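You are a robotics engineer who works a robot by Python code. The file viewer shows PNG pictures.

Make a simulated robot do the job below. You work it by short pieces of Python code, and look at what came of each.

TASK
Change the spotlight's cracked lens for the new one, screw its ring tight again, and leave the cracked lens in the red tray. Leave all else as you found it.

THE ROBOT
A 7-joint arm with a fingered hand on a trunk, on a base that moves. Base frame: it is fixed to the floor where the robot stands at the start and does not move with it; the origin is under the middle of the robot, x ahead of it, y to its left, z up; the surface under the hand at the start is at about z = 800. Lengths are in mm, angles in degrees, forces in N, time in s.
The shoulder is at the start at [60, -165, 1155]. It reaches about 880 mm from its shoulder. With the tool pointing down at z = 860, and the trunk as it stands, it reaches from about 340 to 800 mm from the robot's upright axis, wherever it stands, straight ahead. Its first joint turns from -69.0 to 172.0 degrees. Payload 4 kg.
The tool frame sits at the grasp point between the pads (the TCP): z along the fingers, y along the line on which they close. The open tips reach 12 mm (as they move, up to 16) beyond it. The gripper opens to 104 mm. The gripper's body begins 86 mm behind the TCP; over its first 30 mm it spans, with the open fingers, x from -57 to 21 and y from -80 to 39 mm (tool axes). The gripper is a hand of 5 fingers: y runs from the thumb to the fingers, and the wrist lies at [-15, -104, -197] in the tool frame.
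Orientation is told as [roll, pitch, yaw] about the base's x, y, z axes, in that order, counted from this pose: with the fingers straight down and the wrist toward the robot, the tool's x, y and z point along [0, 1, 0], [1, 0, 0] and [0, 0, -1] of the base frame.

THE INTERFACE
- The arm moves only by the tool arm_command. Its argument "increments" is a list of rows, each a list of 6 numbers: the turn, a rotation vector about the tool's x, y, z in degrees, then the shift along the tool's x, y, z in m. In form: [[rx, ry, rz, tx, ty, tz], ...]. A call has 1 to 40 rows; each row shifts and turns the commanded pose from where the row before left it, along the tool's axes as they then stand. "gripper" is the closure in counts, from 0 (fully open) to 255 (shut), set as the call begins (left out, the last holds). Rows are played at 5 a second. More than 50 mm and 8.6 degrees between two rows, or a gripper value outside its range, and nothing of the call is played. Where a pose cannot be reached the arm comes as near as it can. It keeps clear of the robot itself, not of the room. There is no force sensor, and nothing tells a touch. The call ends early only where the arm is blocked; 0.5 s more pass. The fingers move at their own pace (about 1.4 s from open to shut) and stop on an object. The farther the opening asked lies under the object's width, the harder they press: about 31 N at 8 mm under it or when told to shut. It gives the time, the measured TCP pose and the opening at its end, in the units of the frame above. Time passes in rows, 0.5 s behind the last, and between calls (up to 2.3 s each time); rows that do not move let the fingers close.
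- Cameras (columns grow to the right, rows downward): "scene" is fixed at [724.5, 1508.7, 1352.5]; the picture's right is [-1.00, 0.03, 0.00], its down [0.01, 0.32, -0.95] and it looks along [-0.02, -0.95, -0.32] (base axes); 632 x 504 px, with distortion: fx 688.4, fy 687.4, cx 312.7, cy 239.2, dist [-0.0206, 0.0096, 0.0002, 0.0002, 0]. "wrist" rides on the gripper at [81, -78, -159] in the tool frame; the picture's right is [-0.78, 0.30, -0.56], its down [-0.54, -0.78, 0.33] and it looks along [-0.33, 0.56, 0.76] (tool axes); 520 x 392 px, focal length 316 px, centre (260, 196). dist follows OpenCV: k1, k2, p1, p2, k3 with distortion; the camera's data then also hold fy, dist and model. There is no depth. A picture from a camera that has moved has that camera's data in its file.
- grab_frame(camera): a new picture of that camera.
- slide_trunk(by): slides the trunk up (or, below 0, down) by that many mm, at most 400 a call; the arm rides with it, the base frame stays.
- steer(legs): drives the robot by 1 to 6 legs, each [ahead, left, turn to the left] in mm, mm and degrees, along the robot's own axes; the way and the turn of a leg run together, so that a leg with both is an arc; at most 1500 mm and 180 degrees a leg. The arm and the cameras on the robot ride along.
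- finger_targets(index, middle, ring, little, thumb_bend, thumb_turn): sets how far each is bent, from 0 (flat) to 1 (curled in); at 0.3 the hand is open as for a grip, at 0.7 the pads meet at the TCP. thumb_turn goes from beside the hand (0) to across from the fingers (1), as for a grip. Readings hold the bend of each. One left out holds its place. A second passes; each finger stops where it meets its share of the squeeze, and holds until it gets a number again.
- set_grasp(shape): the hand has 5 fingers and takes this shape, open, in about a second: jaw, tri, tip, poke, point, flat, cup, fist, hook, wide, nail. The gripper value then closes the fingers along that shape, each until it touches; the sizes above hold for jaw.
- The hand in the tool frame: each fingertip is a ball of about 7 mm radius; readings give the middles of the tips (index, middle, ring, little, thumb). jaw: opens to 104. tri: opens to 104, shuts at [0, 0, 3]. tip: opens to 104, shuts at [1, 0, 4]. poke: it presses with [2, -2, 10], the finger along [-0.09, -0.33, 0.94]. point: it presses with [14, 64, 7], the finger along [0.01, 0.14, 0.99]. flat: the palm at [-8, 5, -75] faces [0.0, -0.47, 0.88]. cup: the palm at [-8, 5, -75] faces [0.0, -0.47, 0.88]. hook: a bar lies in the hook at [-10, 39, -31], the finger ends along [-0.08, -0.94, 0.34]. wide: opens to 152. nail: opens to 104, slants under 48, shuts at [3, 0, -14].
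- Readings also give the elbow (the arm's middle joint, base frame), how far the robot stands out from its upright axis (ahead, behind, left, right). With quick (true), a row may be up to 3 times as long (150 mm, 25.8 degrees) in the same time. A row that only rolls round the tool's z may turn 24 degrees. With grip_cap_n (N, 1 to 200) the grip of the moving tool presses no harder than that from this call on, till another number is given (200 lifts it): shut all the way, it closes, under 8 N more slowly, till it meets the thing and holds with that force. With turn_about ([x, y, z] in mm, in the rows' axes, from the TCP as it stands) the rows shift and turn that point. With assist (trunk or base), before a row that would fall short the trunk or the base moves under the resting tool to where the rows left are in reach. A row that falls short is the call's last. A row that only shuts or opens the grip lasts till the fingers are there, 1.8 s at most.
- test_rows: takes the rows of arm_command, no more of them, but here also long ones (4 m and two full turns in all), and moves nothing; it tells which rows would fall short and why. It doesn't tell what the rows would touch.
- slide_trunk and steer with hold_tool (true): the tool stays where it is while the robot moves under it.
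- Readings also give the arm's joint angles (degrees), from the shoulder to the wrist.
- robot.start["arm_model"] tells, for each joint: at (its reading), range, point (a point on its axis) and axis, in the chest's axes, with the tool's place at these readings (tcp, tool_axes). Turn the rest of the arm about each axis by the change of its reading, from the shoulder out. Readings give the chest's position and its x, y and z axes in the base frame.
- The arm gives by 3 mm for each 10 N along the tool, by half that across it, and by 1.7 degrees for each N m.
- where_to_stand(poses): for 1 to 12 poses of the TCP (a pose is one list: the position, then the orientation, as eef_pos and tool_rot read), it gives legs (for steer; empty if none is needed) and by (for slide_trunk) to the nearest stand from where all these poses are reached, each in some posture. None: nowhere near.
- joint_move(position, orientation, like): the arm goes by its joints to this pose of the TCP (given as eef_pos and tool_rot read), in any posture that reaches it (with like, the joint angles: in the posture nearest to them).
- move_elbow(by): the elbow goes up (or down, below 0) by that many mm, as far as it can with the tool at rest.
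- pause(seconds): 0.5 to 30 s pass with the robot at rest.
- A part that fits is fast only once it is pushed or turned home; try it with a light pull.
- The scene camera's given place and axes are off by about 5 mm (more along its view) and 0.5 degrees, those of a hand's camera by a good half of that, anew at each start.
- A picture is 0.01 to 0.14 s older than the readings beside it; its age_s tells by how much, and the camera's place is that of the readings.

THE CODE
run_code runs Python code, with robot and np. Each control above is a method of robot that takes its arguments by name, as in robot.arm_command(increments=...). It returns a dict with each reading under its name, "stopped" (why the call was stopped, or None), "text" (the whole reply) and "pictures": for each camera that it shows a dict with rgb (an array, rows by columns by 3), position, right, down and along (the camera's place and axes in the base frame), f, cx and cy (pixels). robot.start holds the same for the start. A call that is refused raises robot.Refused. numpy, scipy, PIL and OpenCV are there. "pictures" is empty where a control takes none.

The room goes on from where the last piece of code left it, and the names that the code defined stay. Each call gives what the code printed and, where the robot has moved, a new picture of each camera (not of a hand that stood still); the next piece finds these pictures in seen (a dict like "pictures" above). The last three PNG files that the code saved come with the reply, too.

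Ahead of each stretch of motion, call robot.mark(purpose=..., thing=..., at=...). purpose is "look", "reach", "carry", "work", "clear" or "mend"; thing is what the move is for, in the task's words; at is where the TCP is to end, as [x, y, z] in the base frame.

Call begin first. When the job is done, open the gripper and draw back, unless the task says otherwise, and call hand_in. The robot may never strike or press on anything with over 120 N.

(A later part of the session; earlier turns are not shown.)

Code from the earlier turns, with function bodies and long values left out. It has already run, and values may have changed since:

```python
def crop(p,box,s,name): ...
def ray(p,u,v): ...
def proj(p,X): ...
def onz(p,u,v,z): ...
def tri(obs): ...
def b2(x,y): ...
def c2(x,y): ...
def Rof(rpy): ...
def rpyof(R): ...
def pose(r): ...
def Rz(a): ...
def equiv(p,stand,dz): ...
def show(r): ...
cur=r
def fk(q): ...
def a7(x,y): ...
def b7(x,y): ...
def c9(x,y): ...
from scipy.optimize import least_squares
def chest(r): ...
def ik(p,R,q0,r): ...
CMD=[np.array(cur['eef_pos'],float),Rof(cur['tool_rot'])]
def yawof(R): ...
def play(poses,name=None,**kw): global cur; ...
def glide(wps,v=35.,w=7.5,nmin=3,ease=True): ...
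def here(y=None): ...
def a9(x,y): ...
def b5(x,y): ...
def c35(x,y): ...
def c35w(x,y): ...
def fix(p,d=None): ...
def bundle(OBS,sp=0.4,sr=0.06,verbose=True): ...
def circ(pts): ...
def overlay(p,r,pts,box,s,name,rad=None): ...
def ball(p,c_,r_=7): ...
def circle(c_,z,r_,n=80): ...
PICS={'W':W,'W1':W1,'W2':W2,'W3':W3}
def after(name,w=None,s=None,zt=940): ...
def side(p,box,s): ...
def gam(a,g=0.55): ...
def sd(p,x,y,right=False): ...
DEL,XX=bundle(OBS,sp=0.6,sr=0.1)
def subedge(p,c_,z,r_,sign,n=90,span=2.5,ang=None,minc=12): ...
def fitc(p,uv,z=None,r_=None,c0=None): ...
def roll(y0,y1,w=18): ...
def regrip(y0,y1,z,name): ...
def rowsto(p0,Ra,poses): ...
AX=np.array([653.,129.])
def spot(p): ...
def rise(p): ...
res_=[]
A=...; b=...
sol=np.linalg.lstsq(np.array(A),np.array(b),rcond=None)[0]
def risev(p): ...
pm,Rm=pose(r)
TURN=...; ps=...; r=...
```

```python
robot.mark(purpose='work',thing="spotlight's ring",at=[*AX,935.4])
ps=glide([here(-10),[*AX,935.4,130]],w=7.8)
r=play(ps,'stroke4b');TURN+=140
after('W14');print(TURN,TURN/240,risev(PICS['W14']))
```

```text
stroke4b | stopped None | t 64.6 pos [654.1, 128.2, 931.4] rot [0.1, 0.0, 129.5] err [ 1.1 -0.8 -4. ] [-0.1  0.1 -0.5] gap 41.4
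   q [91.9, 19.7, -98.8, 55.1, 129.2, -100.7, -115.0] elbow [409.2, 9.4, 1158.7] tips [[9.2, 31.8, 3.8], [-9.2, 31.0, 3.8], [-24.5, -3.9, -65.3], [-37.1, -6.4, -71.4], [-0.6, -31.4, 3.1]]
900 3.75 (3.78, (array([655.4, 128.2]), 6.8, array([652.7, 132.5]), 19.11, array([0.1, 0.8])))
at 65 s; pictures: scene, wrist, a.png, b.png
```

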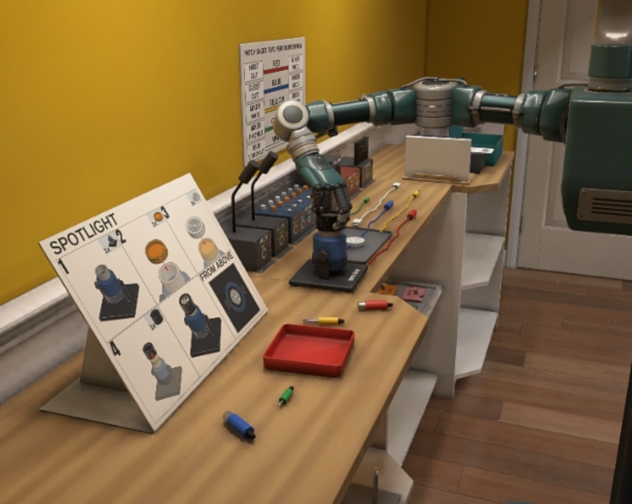

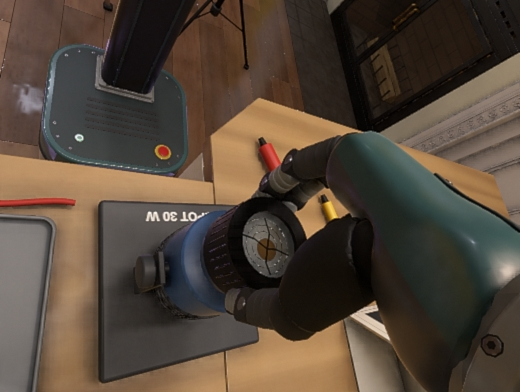

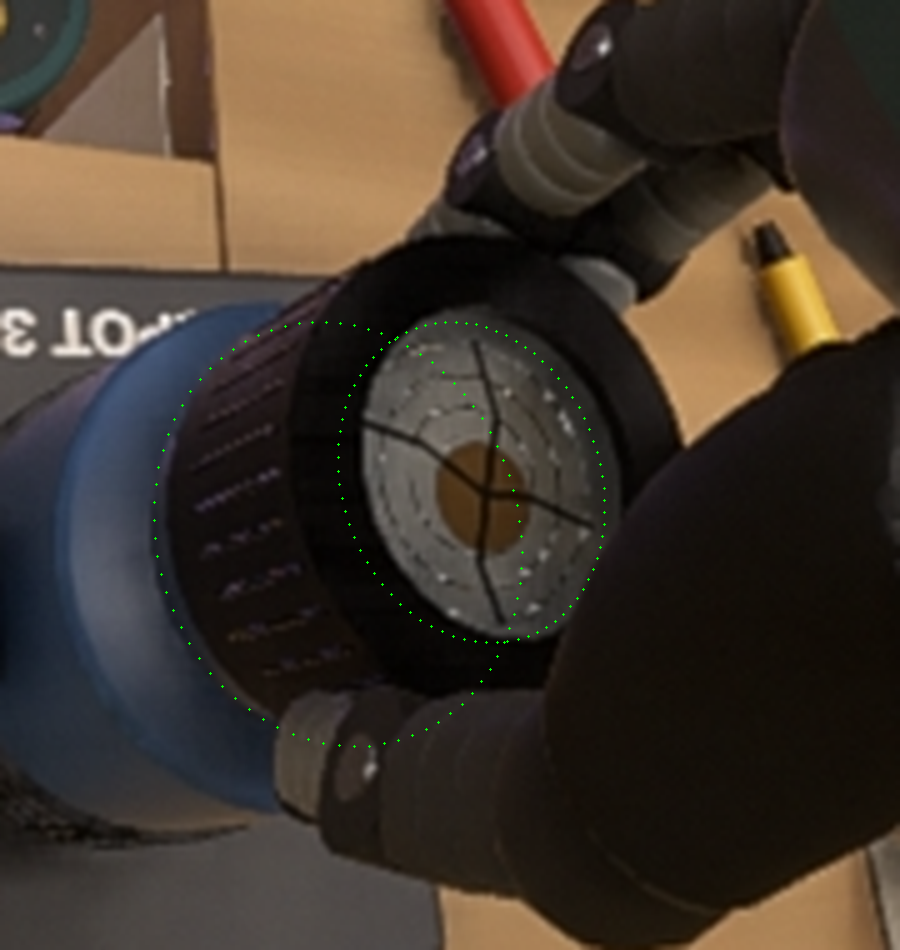

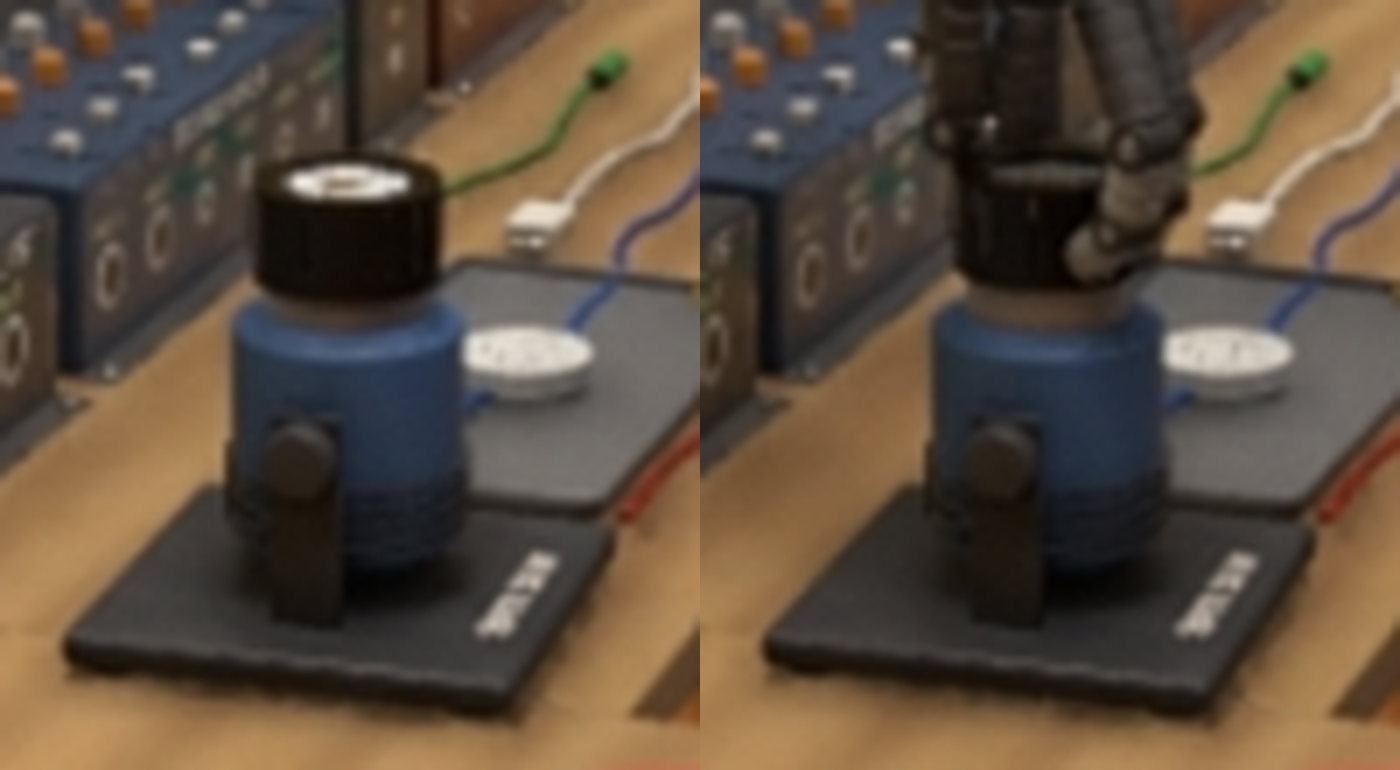

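```python
def stroke_off(k,y_from):
    global TURN
    z=928.2+TURN/240
    r=regrip(y_from,-110,z,'s%d'%k)
    pm,Rm=pose(r)
    if r['stopped'] is not None or np.linalg.norm(pm-CMD[0])>3.5: return 'odd'
    r=play([(CMD[0].copy(),CMD[1].copy())],'grip%d'%k,gripper=255)
    robot.mark(purpose='work',thing="spotlight's ring",at=[*AX,z+4])
    for i,(wp,dt) in enumerate([([[*AX,z+2.8,-70],[*AX,z+3.4,10]],120),([[*AX,z+4,130]],120)]):
        r=play(glide([here(-110 if i==0 else 10)]+wp,w=7.8),'stroke%d_%d'%(k,i));TURN+=dt
        n='s%d_%d'%(k,i);after(n);rv=risev(PICS[n]);print(TURN,TURN/240,rv)
        if r['stopped'] is not None or abs(rv[0]-TURN/240)>0.7 or r['eef_pos'][2]-CMD[0][2]>-1.6: return 'check'
    return 'more'
print(stroke_off(5,130))
```

```text
s5 back | stopped None | t 69.7 pos [652.4, 128.5, 932.3] rot [0.0, 0.2, -110.3] err [-0.6 -0.5  0.3] [ 0.2 -0.1 -0.3] gap 84.7
   q [103.1, 12.4, -113.7, 81.2, 89.4, -104.8, 152.2] elbow [431.3, 46.0, 1224.0] tips [[8.8, 49.9, 4.2], [-8.6, 48.8, 4.0], [-25.0, -6.8, -56.1], [-36.6, -8.3, -61.3], [1.1, -49.9, 3.4]]
grip5 | stopped None | t 71.6 pos [653.2, 128.2, 929.7] rot [-0.1, 0.0, -110.3] err [ 0.2 -0.8 -2.2] [ 0.   0.1 -0.3] gap 55.1
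   q [103.1, 12.4, -113.7, 81.2, 89.3, -104.9, 152.3] elbow [431.3, 46.0, 1224.0] tips [[9.5, 33.3, 4.0], [-8.3, 33.4, 4.2], [-25.0, -6.8, -56.1], [-36.6, -8.3, -61.3], [-0.4, -36.6, 2.9]]
stroke5_0 | stopped None | t 75.6 pos [653.1, 127.8, 931.5] rot [-0.1, -0.2, 9.8] err [ 0.1 -1.2 -3.8] [-0.1 -0.2 -0.2] gap 41.6
   q [111.2, 41.2, -121.6, 107.8, 72.8, -38.9, 45.5] elbow [299.2, -69.2, 1238.5] tips [[9.1, 31.8, 4.4], [-9.6, 31.9, 3.9], [-26.0, -4.1, -66.5], [-37.5, -5.4, -70.1], [-1.8, -33.4, 3.2]]
1020 4.25 (1.29, (array([653.3, 128. ]), 6.66, array([653.5, 128.2]), 16.85, array([ 0.6, -0.5])))
check
at 76 s; pictures: scene, wrist, a.png, b.png
```

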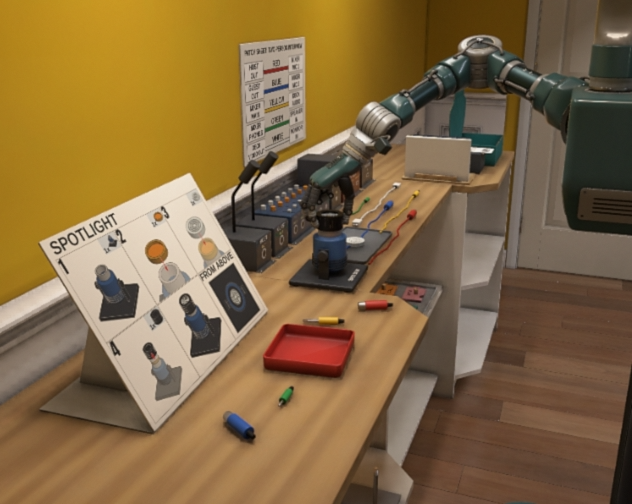

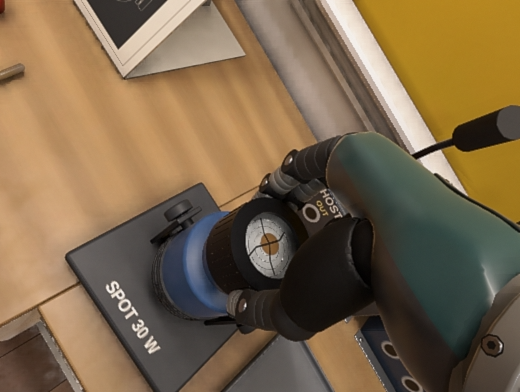

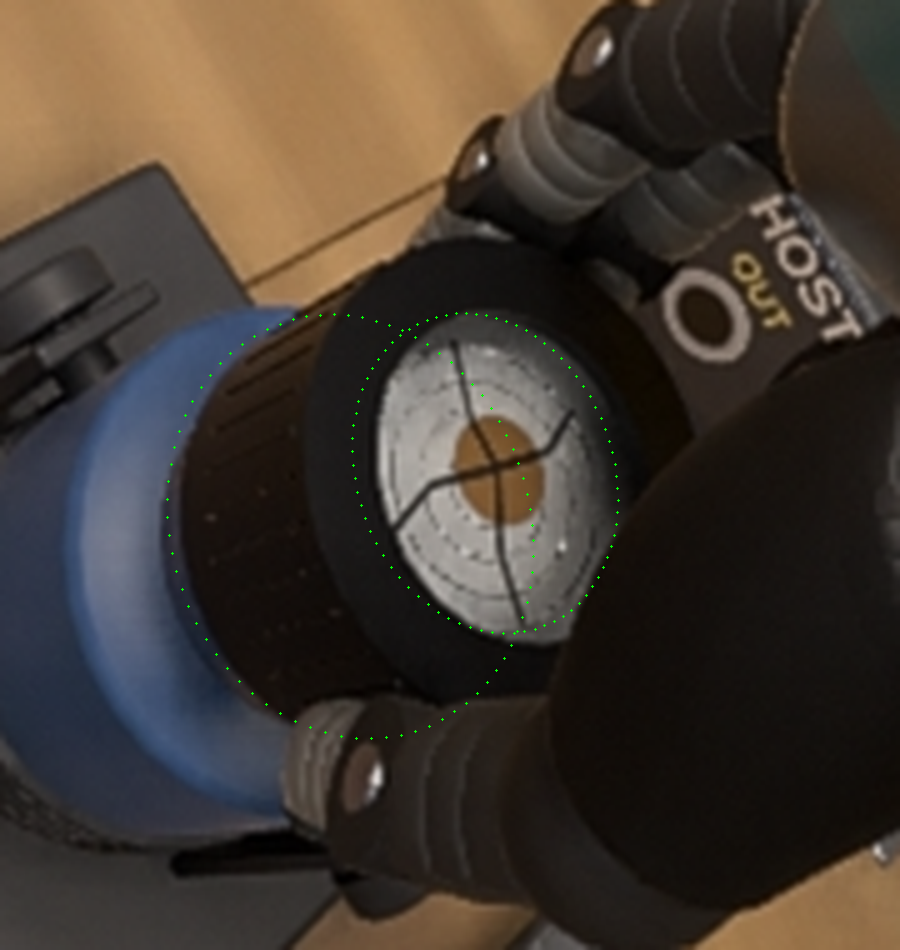

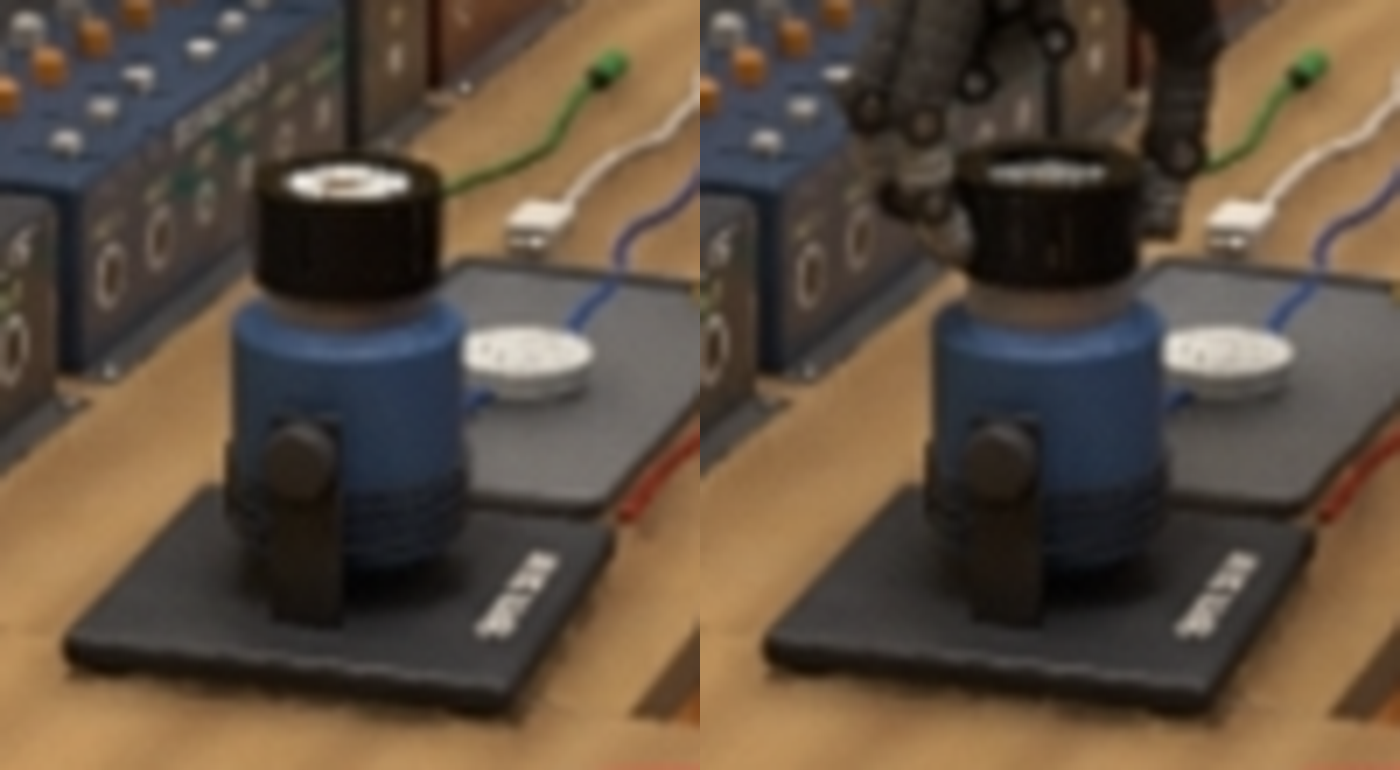

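```python
def rise(p):
    f=fix(p);s_=spot(p)[0]
    f['position']=f['position']+np.r_[XX['crack'][:2]-s_[:2],0]
    from scipy.ndimage import map_coordinates
    g=np.log(p['rgb'].astype(float).mean(2)+8)
    t=np.linspace(0,2*np.pi,120,endpoint=False);best=[]
    hs=np.arange(-1,12,0.1)
    for h in hs:
        v=[]
        for rr in (18.4,19.2):
            uv=proj(f,np.c_[sol[0]+rr*np.cos(t),sol[1]+rr*np.sin(t),np.full(120,940.3+sol[2]+h)])
            v.append(map_coordinates(g,[uv[:,1],uv[:,0]],order=3))
        best.append((v[0]-v[1]).mean())
    return round(float(hs[np.argmax(best)]),2)
print([(n,rise(PICS[n])) for n in ('W3','W5','W6','W10','W11','W12','W13','W14','s5_0')])
risev=lambda p:(rise(p),)
robot.mark(purpose='work',thing="spotlight's ring",at=[*AX,936])
r=play(glide([here(10),[*AX,936,130]],w=7.8),'stroke5_1');TURN+=120
after('s5_1');print(TURN,TURN/240,rise(PICS['s5_1']))
```

```text
[('W3', 0.1), ('W5', 0.5), ('W6', 0.9), ('W10', 1.6), ('W11', 2.0), ('W12', 2.6), ('W13', 3.1), ('W14', 3.6), ('s5_0', 4.2)]
stroke5_1 | stopped None | t 79.5 pos [652.8, 129.6, 934.7] rot [-0.3, -0.2, 129.8] err [-0.2  0.6 -1.3] [ 0.3 -0.1 -0.2] gap 41.8
   q [90.1, 19.7, -95.2, 54.9, 126.5, -101.9, -114.4] elbow [412.4, 9.8, 1156.2] tips [[9.1, 31.8, 4.4], [-9.6, 31.9, 3.9], [-26.0, -4.1, -66.5], [-37.5, -5.4, -70.1], [-0.2, -32.6, 2.6]]
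1140 4.75 9.9
at 80 s; pictures: scene, wrist, a.png, b.png
```

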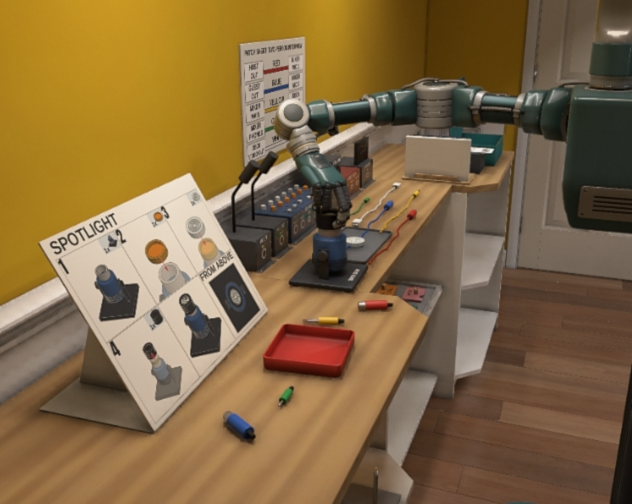

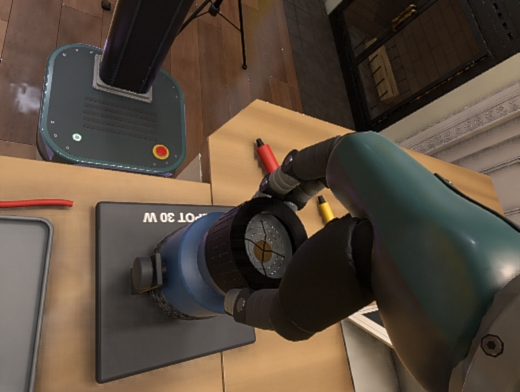

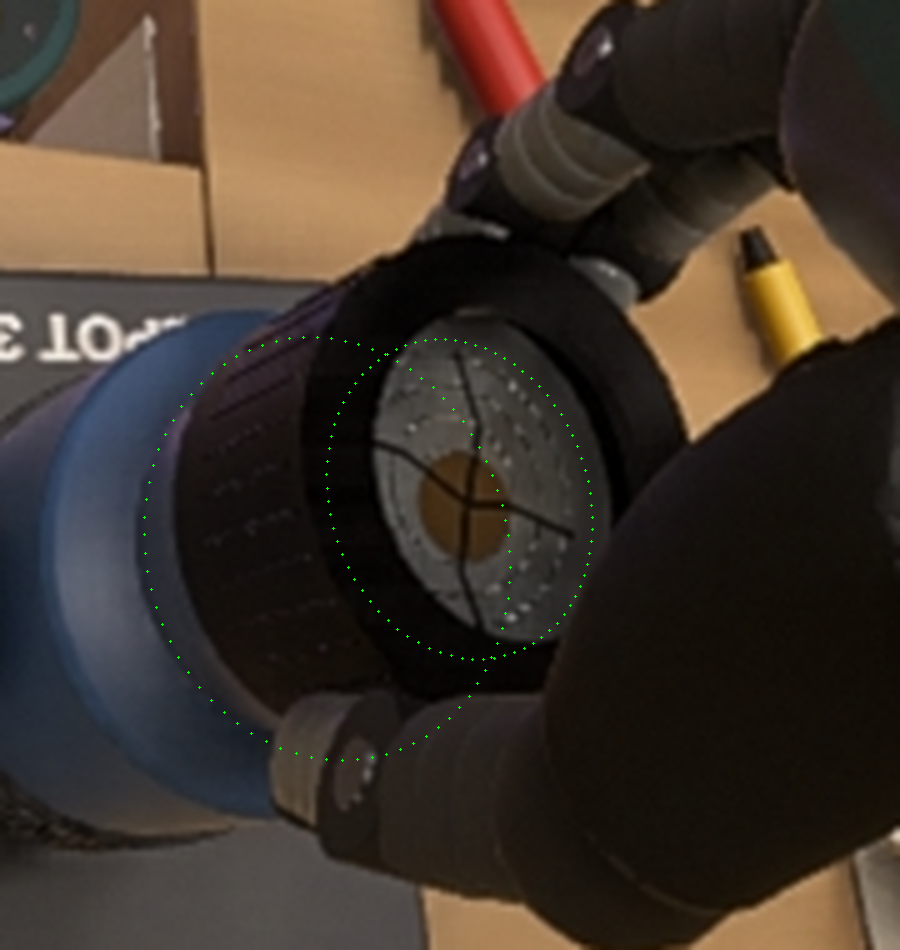

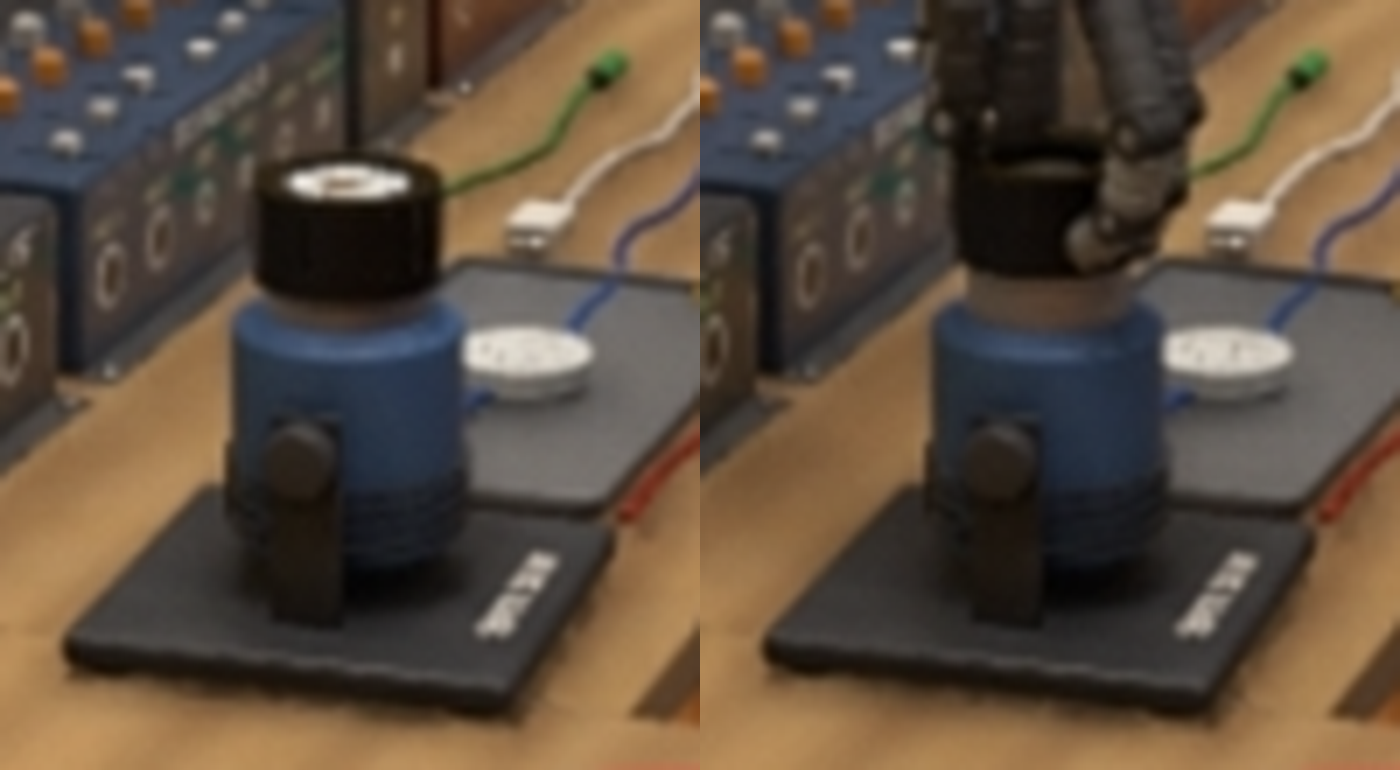

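```python
F5=fix(PICS['W5']);F6=fix(PICS['W6']);F14=fix(PICS['W14'])
print('board corner',onz(F5,326/2,163/2,801),'yellow tip',onz(F5,149/2,118/2,806),onz(F5,0,148/2,806),'tray',onz(F5,137/2,18/2,801))
print('red plug',onz(F6,215,108,809),onz(F6,251,151,809),'yellow back',onz(F14,323,196,806))
print('plate',[onz(F14,*q,812) for q in [(101,201),(99,382),(258,341)]],onz(F6,216,188,812))
print('red tray',[onz(F6,*q,826) for q in [(308,121),(319,110),(357,101),(375,130)]])
robot.mark(purpose='carry',thing="spotlight's ring",at=[*AX,975])
ps=[(np.r_[AX,z],Rof([0,0,130])) for z in (938,942,947,952,958,964,970,975)]
r=play(ps,'lift ring')
after('lift')
crop(PICS['lift'],(130,170,320,350),6,'a.png')
```

```text
board corner [784.1 299.3 801. ] yellow tip [714.3 349.9 806. ] [652.2 356.1 806. ] tray [749.8 403.2 801. ]
red plug [538.1 291.7 809. ] [604.1 293.2 809. ] yellow back [639.7 358.  806. ]
plate [array([566.2,  87.2, 812. ]), array([694.3,  40.1, 812. ]), array([740.8, 170.3, 812. ])] [610.6 216.3 812. ]
red tray [array([622.4, 399.1, 826. ]), array([621.3, 437.4, 826. ]), array([653.3, 546. , 826. ]), array([710.8, 536.5, 826. ])]
lift ring | stopped None | t 81.5 pos [653.5, 128.0, 973.4] rot [-0.1, 0.1, 129.6] err [ 0.5 -1.  -1.6] [-0.  -0.1 -0.4] gap 41.5
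   q [94.0, 19.9, -95.5, 55.1, 129.0, -104.3, -112.6] elbow [411.7, 8.1, 1177.8] tips [[9.1, 31.8, 4.4], [-9.6, 31.9, 3.9], [-26.0, -4.1, -66.5], [-37.5, -5.4, -70.1], [-0.2, -32.6, 2.6]]
at 82 s; pictures: scene, wrist, b.png, a.png
```

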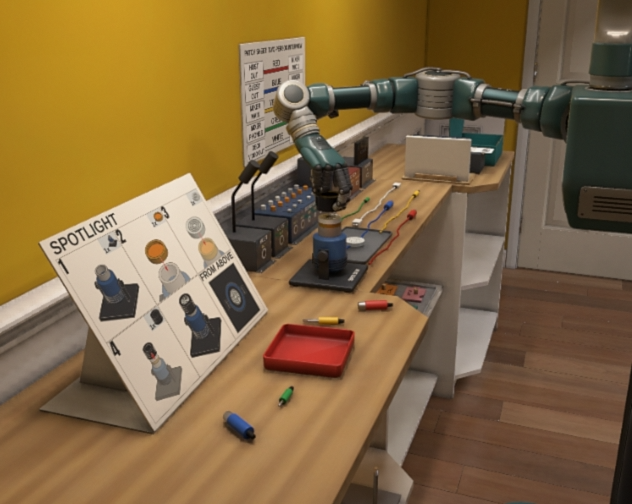

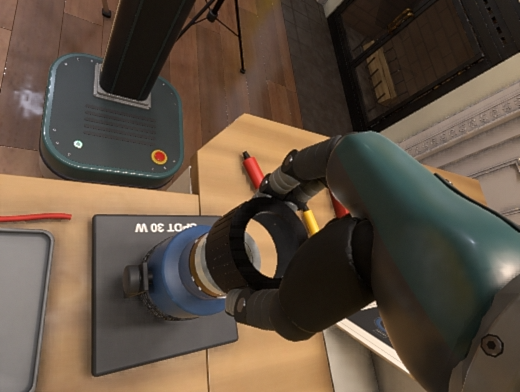

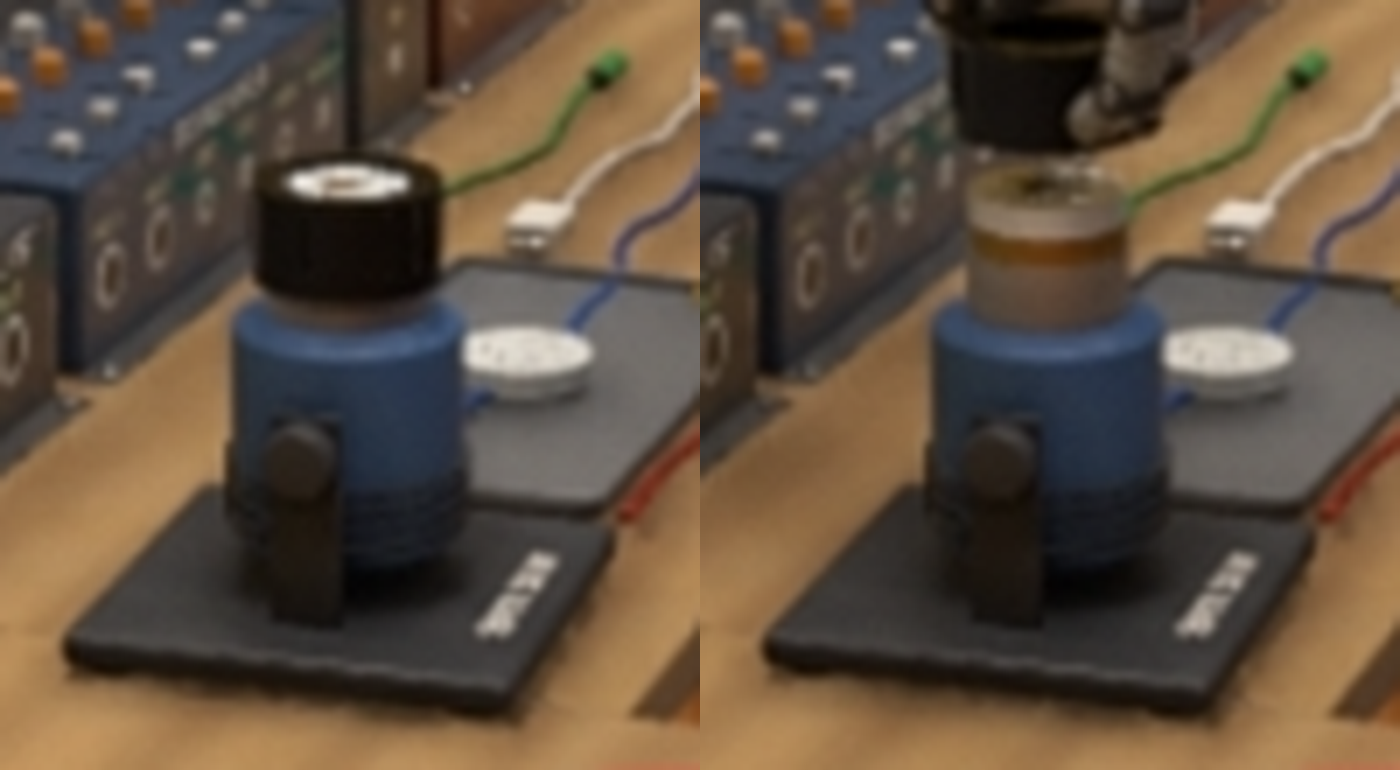

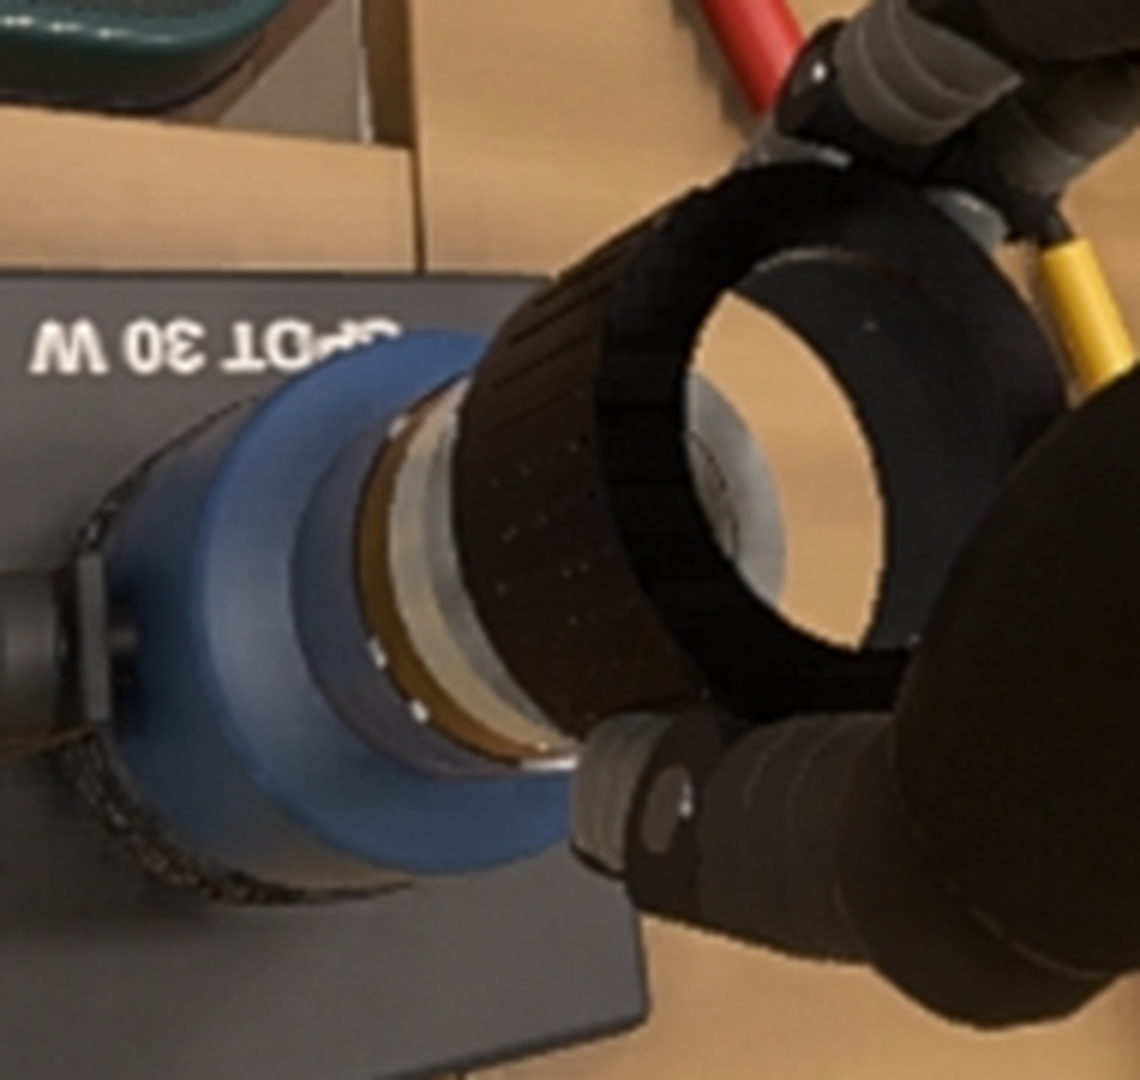

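```python
RP=np.array([688.,277.])
robot.mark(purpose='carry',thing="spotlight's ring",at=[*RP,818])
ps=glide([here(130),[672,205,970,80],[686,270,900,15],[*RP,845,-10],[*RP,828,-10]],v=24,w=8.2)
ps+=[(np.r_[RP,z],Rof([0,0,-10])) for z in (824,820.5,818)]
print(len(ps),robot.test_rows(increments=rowsto(*CMD,ps))['text'][:200])
r=play(ps,'ring down')
after('ringdown')
crop(PICS['ringdown'],(150,160,340,340),6,'a.png');crop(PICS['ringdown_s'],(270,200,400,340),7,'b.png')
```

```text
24 every row is in reach
fingertips at the last pose, as now bent (base frame): [[721.0, 280.0, 812.0], [718.0, 262.0, 812.0], [680.0, 252.0, 882.0], [678.0, 241.0, 886.0], [657.0, 282.0, 813.0]]
ring down | stopped None | t 86.7 pos [688.3, 276.1, 815.2] rot [-0.1, -0.1, -10.4] err [ 0.3 -0.9 -2.8] [-0.1 -0.1 -0.4] gap 41.7
   q [93.4, 12.8, -118.6, 98.5, 46.1, -58.4, 95.6] elbow [436.2, 42.2, 1163.1] tips [[9.1, 31.8, 4.4], [-9.6, 31.9, 3.9], [-26.0, -4.1, -66.5], [-37.5, -5.4, -70.1], [-0.2, -32.6, 2.6]]
at 87 s; pictures: scene, wrist, a.png, b.png
```

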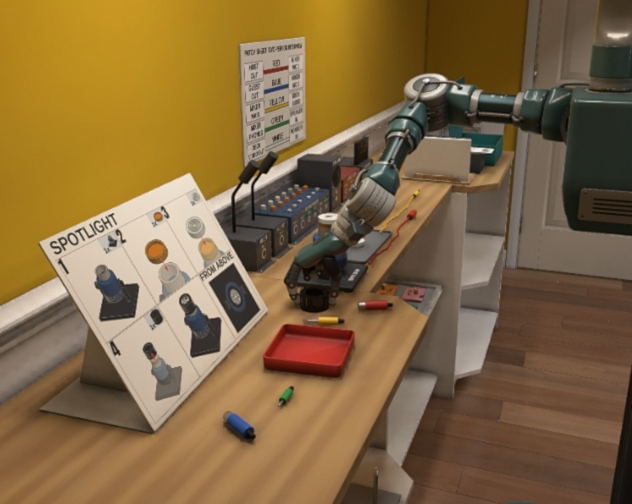

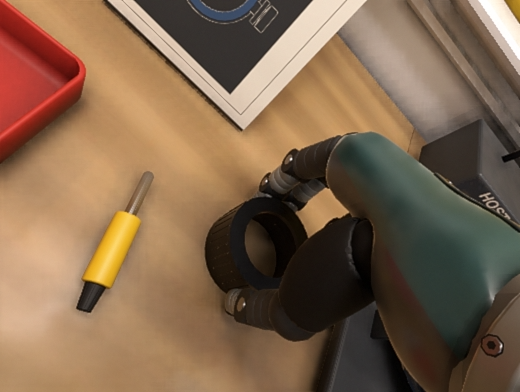

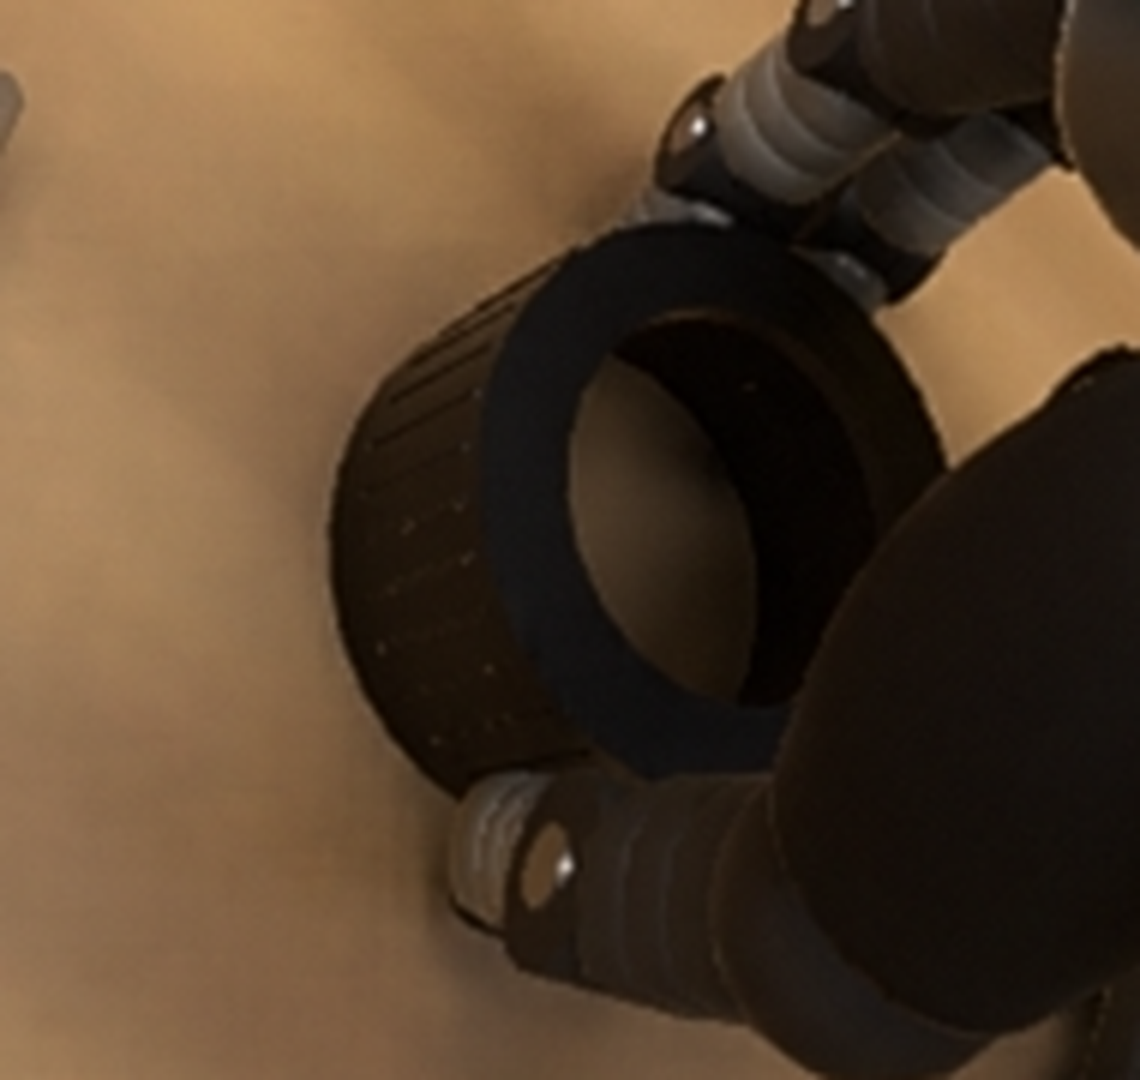

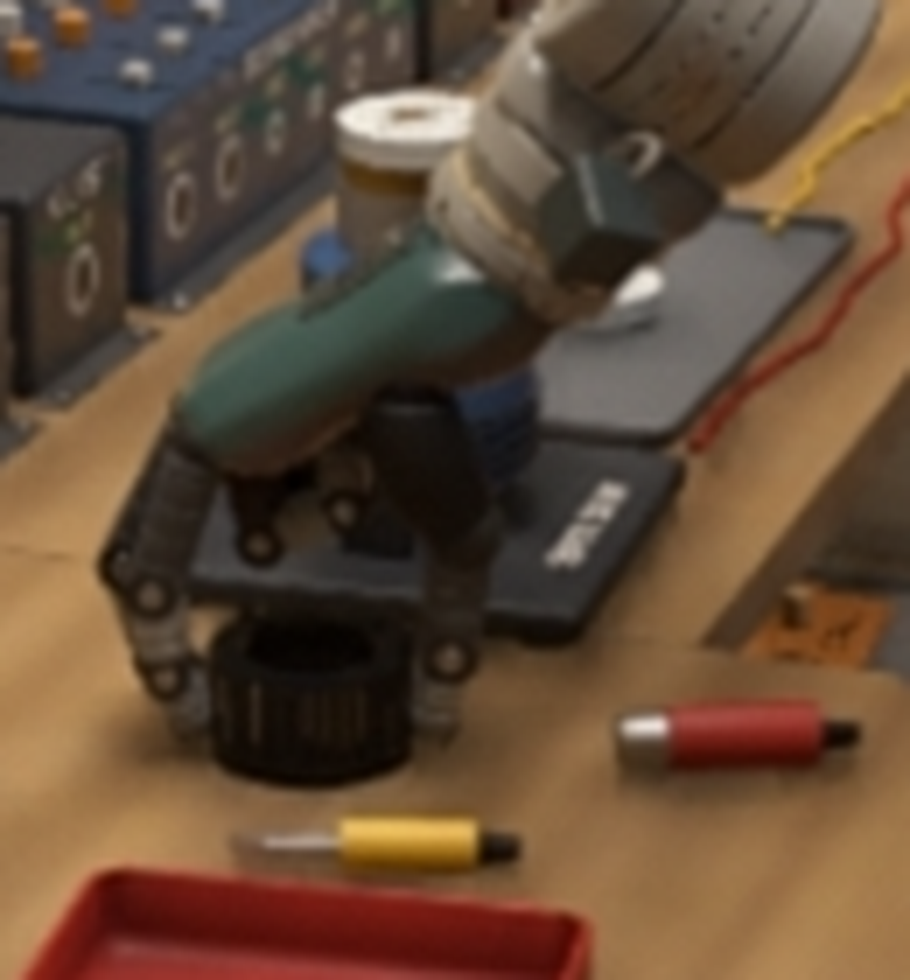

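```python
RD=PICS['ringdown'];FD=fix(RD)
crop(RD,(200,80,300,160),8,'a.png');crop(PICS['W5'],(120,40,220,120),8,'b.png');crop(PICS['W13'],(0,30,100,110),8,'c.png')
p,R=pose(cur);print(R.T@(RD['position']-p))
def a6(x,y): return (150+x/6-.5,160+y/6-.5)
top=subedge(FD,RP,829,18.8,0,ang=np.arange(0,360,4),span=3,minc=3)
for z in (826,828,830,832):
    print(z,'top outer',circ(np.array([onz(FD,*a6(*q),z) for q in [(482,440),(520,310),(680,220),(850,295),(940,460),(530,660),(640,775)]])),
      'inner',circ(np.array([onz(FD,*a6(*q),z) for q in [(568,460),(600,350),(690,308),(810,365),(745,705),(620,630)]]))[:2])
for z in (796,798,800,802):
    print(z,'bottom',circ(np.array([onz(FD,*a6(*q),z) for q in [(378,388),(340,470),(329,550),(350,660),(400,745),(455,797)]]))[:2],circ(np.array([onz(FD,*a6(*q),z) for q in [(612,355),(690,410),(745,510),(757,600),(742,700)]]))[:2])
```

```text
[  81.1  -78.9 -159.6]
826 top outer (array([689.9, 274.3]), 29.3, array([-0.5, -0. ,  0.1,  0.5, -0.5,  0.1,  0.3])) inner (array([689.7, 274.8]), 19.6)
828 top outer (array([689. , 275.6]), 28.9, array([-0.5, -0. ,  0.1,  0.5, -0.5,  0.1,  0.3])) inner (array([688.8, 276.1]), 19.4)
830 top outer (array([688.1, 276.9]), 28.5, array([-0.4, -0. ,  0.1,  0.4, -0.5,  0.1,  0.3])) inner (array([687.9, 277.4]), 19.1)
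832 top outer (array([687.2, 278.3]), 28.1, array([-0.4, -0. ,  0.1,  0.4, -0.5,  0.1,  0.3])) inner (array([687. , 278.7]), 18.8)
796 bottom (array([689.4, 274.9]), 29.4) (array([688.6, 275.7]), 26.7)
798 bottom (array([688.6, 276. ]), 29.1) (array([687.9, 276.7]), 26.4)
800 bottom (array([687.8, 277.1]), 28.8) (array([687.1, 277.8]), 26.1)
802 bottom (array([687.1, 278.2]), 28.5) (array([686.4, 278.9]), 25.8)
at 87 s; pictures: a.png, b.png, c.png
```

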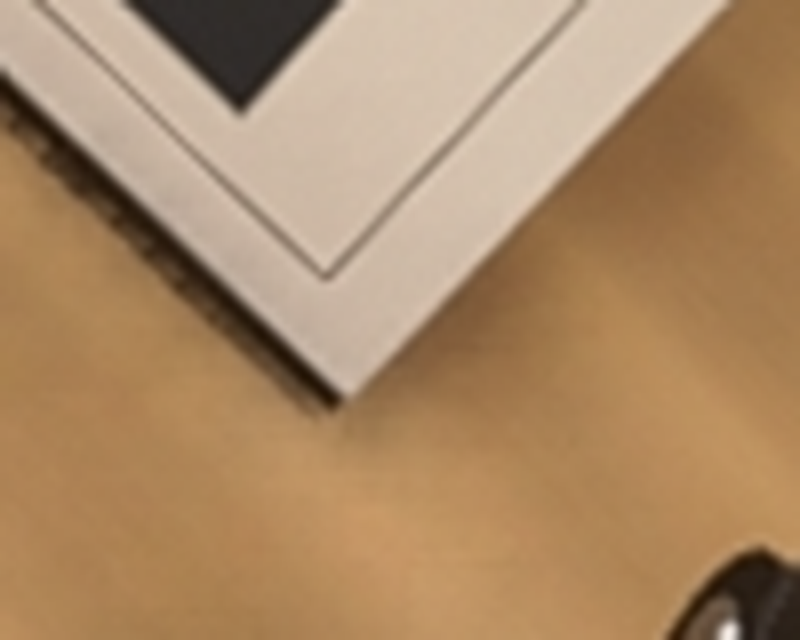

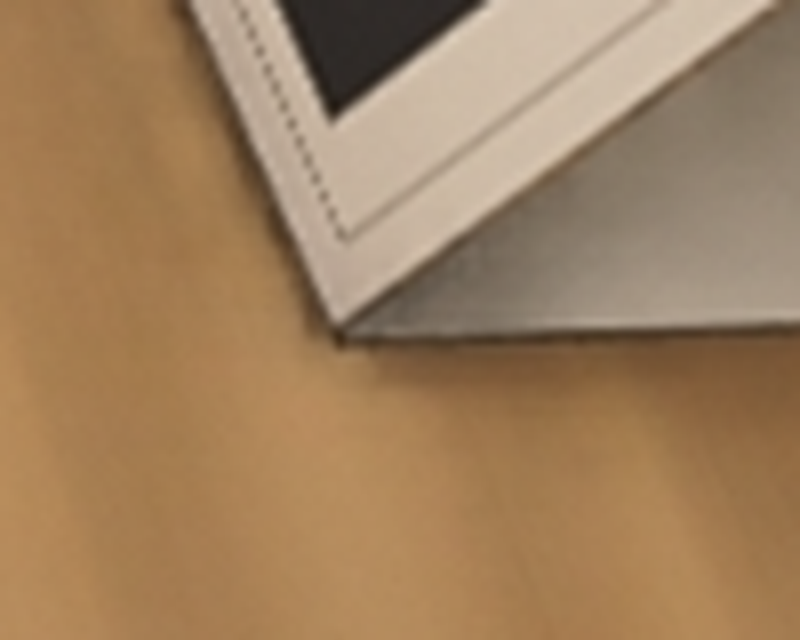

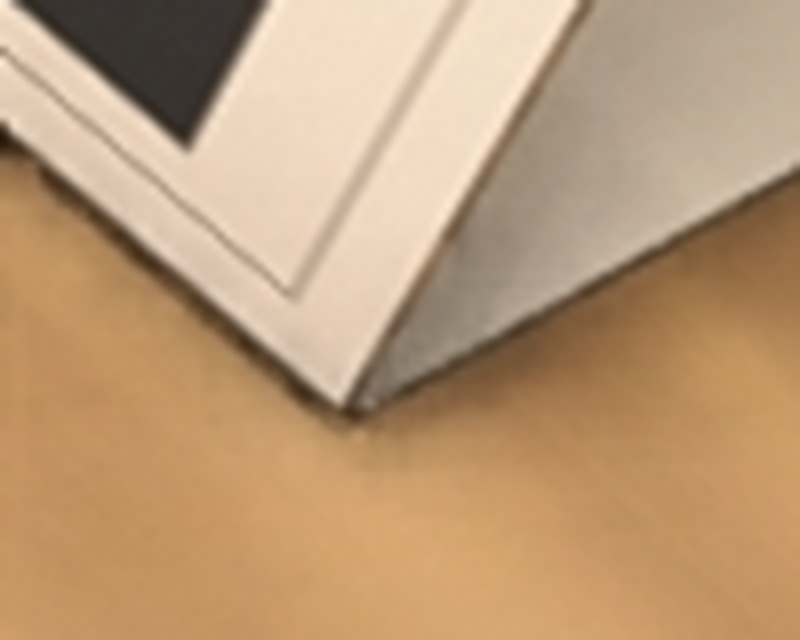

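```python
F13=fix(PICS['W13'])
def e8(f,o,x,y): return (f,o[0]+x/8-.5,o[1]+y/8-.5)
print('face corner',tri([e8(FD,(200,80),348,401),e8(F5,(120,40),339,327),e8(F13,(0,30),341,407)]))
print('foot corner',tri([e8(FD,(200,80),334,411),e8(F5,(120,40),341,347),e8(F13,(0,30),347,422)]))
print('inner',tri([e8(FD,(200,80),327,279),e8(F5,(120,40),346,240),e8(F13,(0,30),295,299)]))
FL=fix(PICS['lift'])
def l6(x,y): return (130+x/6-.5,170+y/6-.5)
arcs={'neck base':[(360,445),(305,520),(292,590),(315,680),(370,750),(420,772)],'neck top':[(400,425),(362,500),(355,560),(375,650),(420,715),(480,755),(520,763)],'filter top':[(420,420),(392,490),(388,540),(405,620),(450,695),(500,735),(550,750)],'lens top':[(460,390),(428,450),(420,520),(440,600),(490,675),(545,722),(690,365),(745,420),(780,510),(780,600)]}
for n,a in arcs.items():
    uv=[l6(*q) for q in a]
    def res(x): 
        X=np.array([onz(FL,u,v,x[0]) for u,v in uv]);return np.linalg.norm(X[:,:2]-AX,axis=1)-x[1]
    s=least_squares(res,[930,24]);print(n,s.x,s.fun)
    print('   free',fitc(FL,uv,r_=24.))
```

```text
face corner (array([779.9, 298.9, 803.9]), [1.8, 1.3, 0.5])
foot corner (array([781.4, 298.4, 799.7]), [1.6, 1.2, 0.4])
inner (array([785.7, 306.4, 810.2]), [1.5, 1.3, 0.7])
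neck base [900.3  24. ] [ 0.1  0.2  0.2 -0.2  0.  -0.4]
   free ([652.78, 129.7, 898.35, 24.0], 6, 0.05)
neck top [921.   24.1] [ 0.7  0.3  0.1 -0.1 -0.2 -0.3 -0.6]
   free ([652.22, 127.45, 924.54, 24.0], 7, 0.06)
filter top [930.9  24. ] [ 1.1  0.7  0.3 -0.3 -0.4 -0.5 -0.9]
   free ([651.69, 127.19, 935.31, 24.0], 7, 0.07)
lens top [940.1  23.9] [ 1.4  1.3  0.6 -0.5 -1.4 -1.2  0.4  0.3 -0.4 -0.7]
   free ([651.4, 129.92, 938.75, 24.0], 10, 0.16)
at 87 s; pictures: none, as the robot has not moved
```

```python
robot.mark(purpose='clear',thing="spotlight's ring",at=[*RP,818])
r=play([(CMD[0].copy(),CMD[1].copy())],'let go ring',gripper=75)
PICS['ringfree']=robot.grab_frame(camera='wrist')['pictures']['wrist'];PICS['ringfree_r']=cur
robot.mark(purpose='reach',thing="cracked lens",at=[*AX,962])
ps=glide([here(-10),[*RP,858,-10],[680,240,935,-10],[660,160,970,-10],[*AX,962,-10]],v=28)
r=play(ps,'above old lens')
after('ol1')
crop(PICS['ol1'],(170,160,340,340),6,'a.png');crop(PICS['ol1_s'],(280,170,380,330),7,'b.png')
```

```text
let go ring | stopped None | t 88.3 pos [687.9, 276.2, 815.1] rot [-0.1, -0.1, -10.3] err [-0.1 -0.8 -2.9] [-0.1 -0.1 -0.3] gap 73.4
   q [93.4, 12.9, -118.6, 98.6, 46.0, -58.4, 95.6] elbow [436.2, 42.2, 1163.1] tips [[8.7, 44.8, 4.1], [-9.0, 43.2, 3.5], [-25.3, -7.7, -56.3], [-36.3, -8.2, -61.3], [0.0, -45.0, 2.9]]
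above old lens | stopped None | t 91.0 pos [650.8, 129.1, 959.2] rot [0.0, -0.1, -10.3] err [-2.2  0.1 -2.8] [-0.  -0.1 -0.3] gap 73.4
   q [110.1, 39.7, -114.7, 111.0, 64.0, -56.5, 70.7] elbow [308.6, -65.5, 1240.5] tips [[8.7, 44.8, 4.1], [-9.0, 43.2, 3.5], [-24.7, -7.0, -55.7], [-36.1, -8.0, -61.9], [0.0, -45.0, 2.9]]
at 91 s; pictures: scene, wrist, a.png, b.png
```

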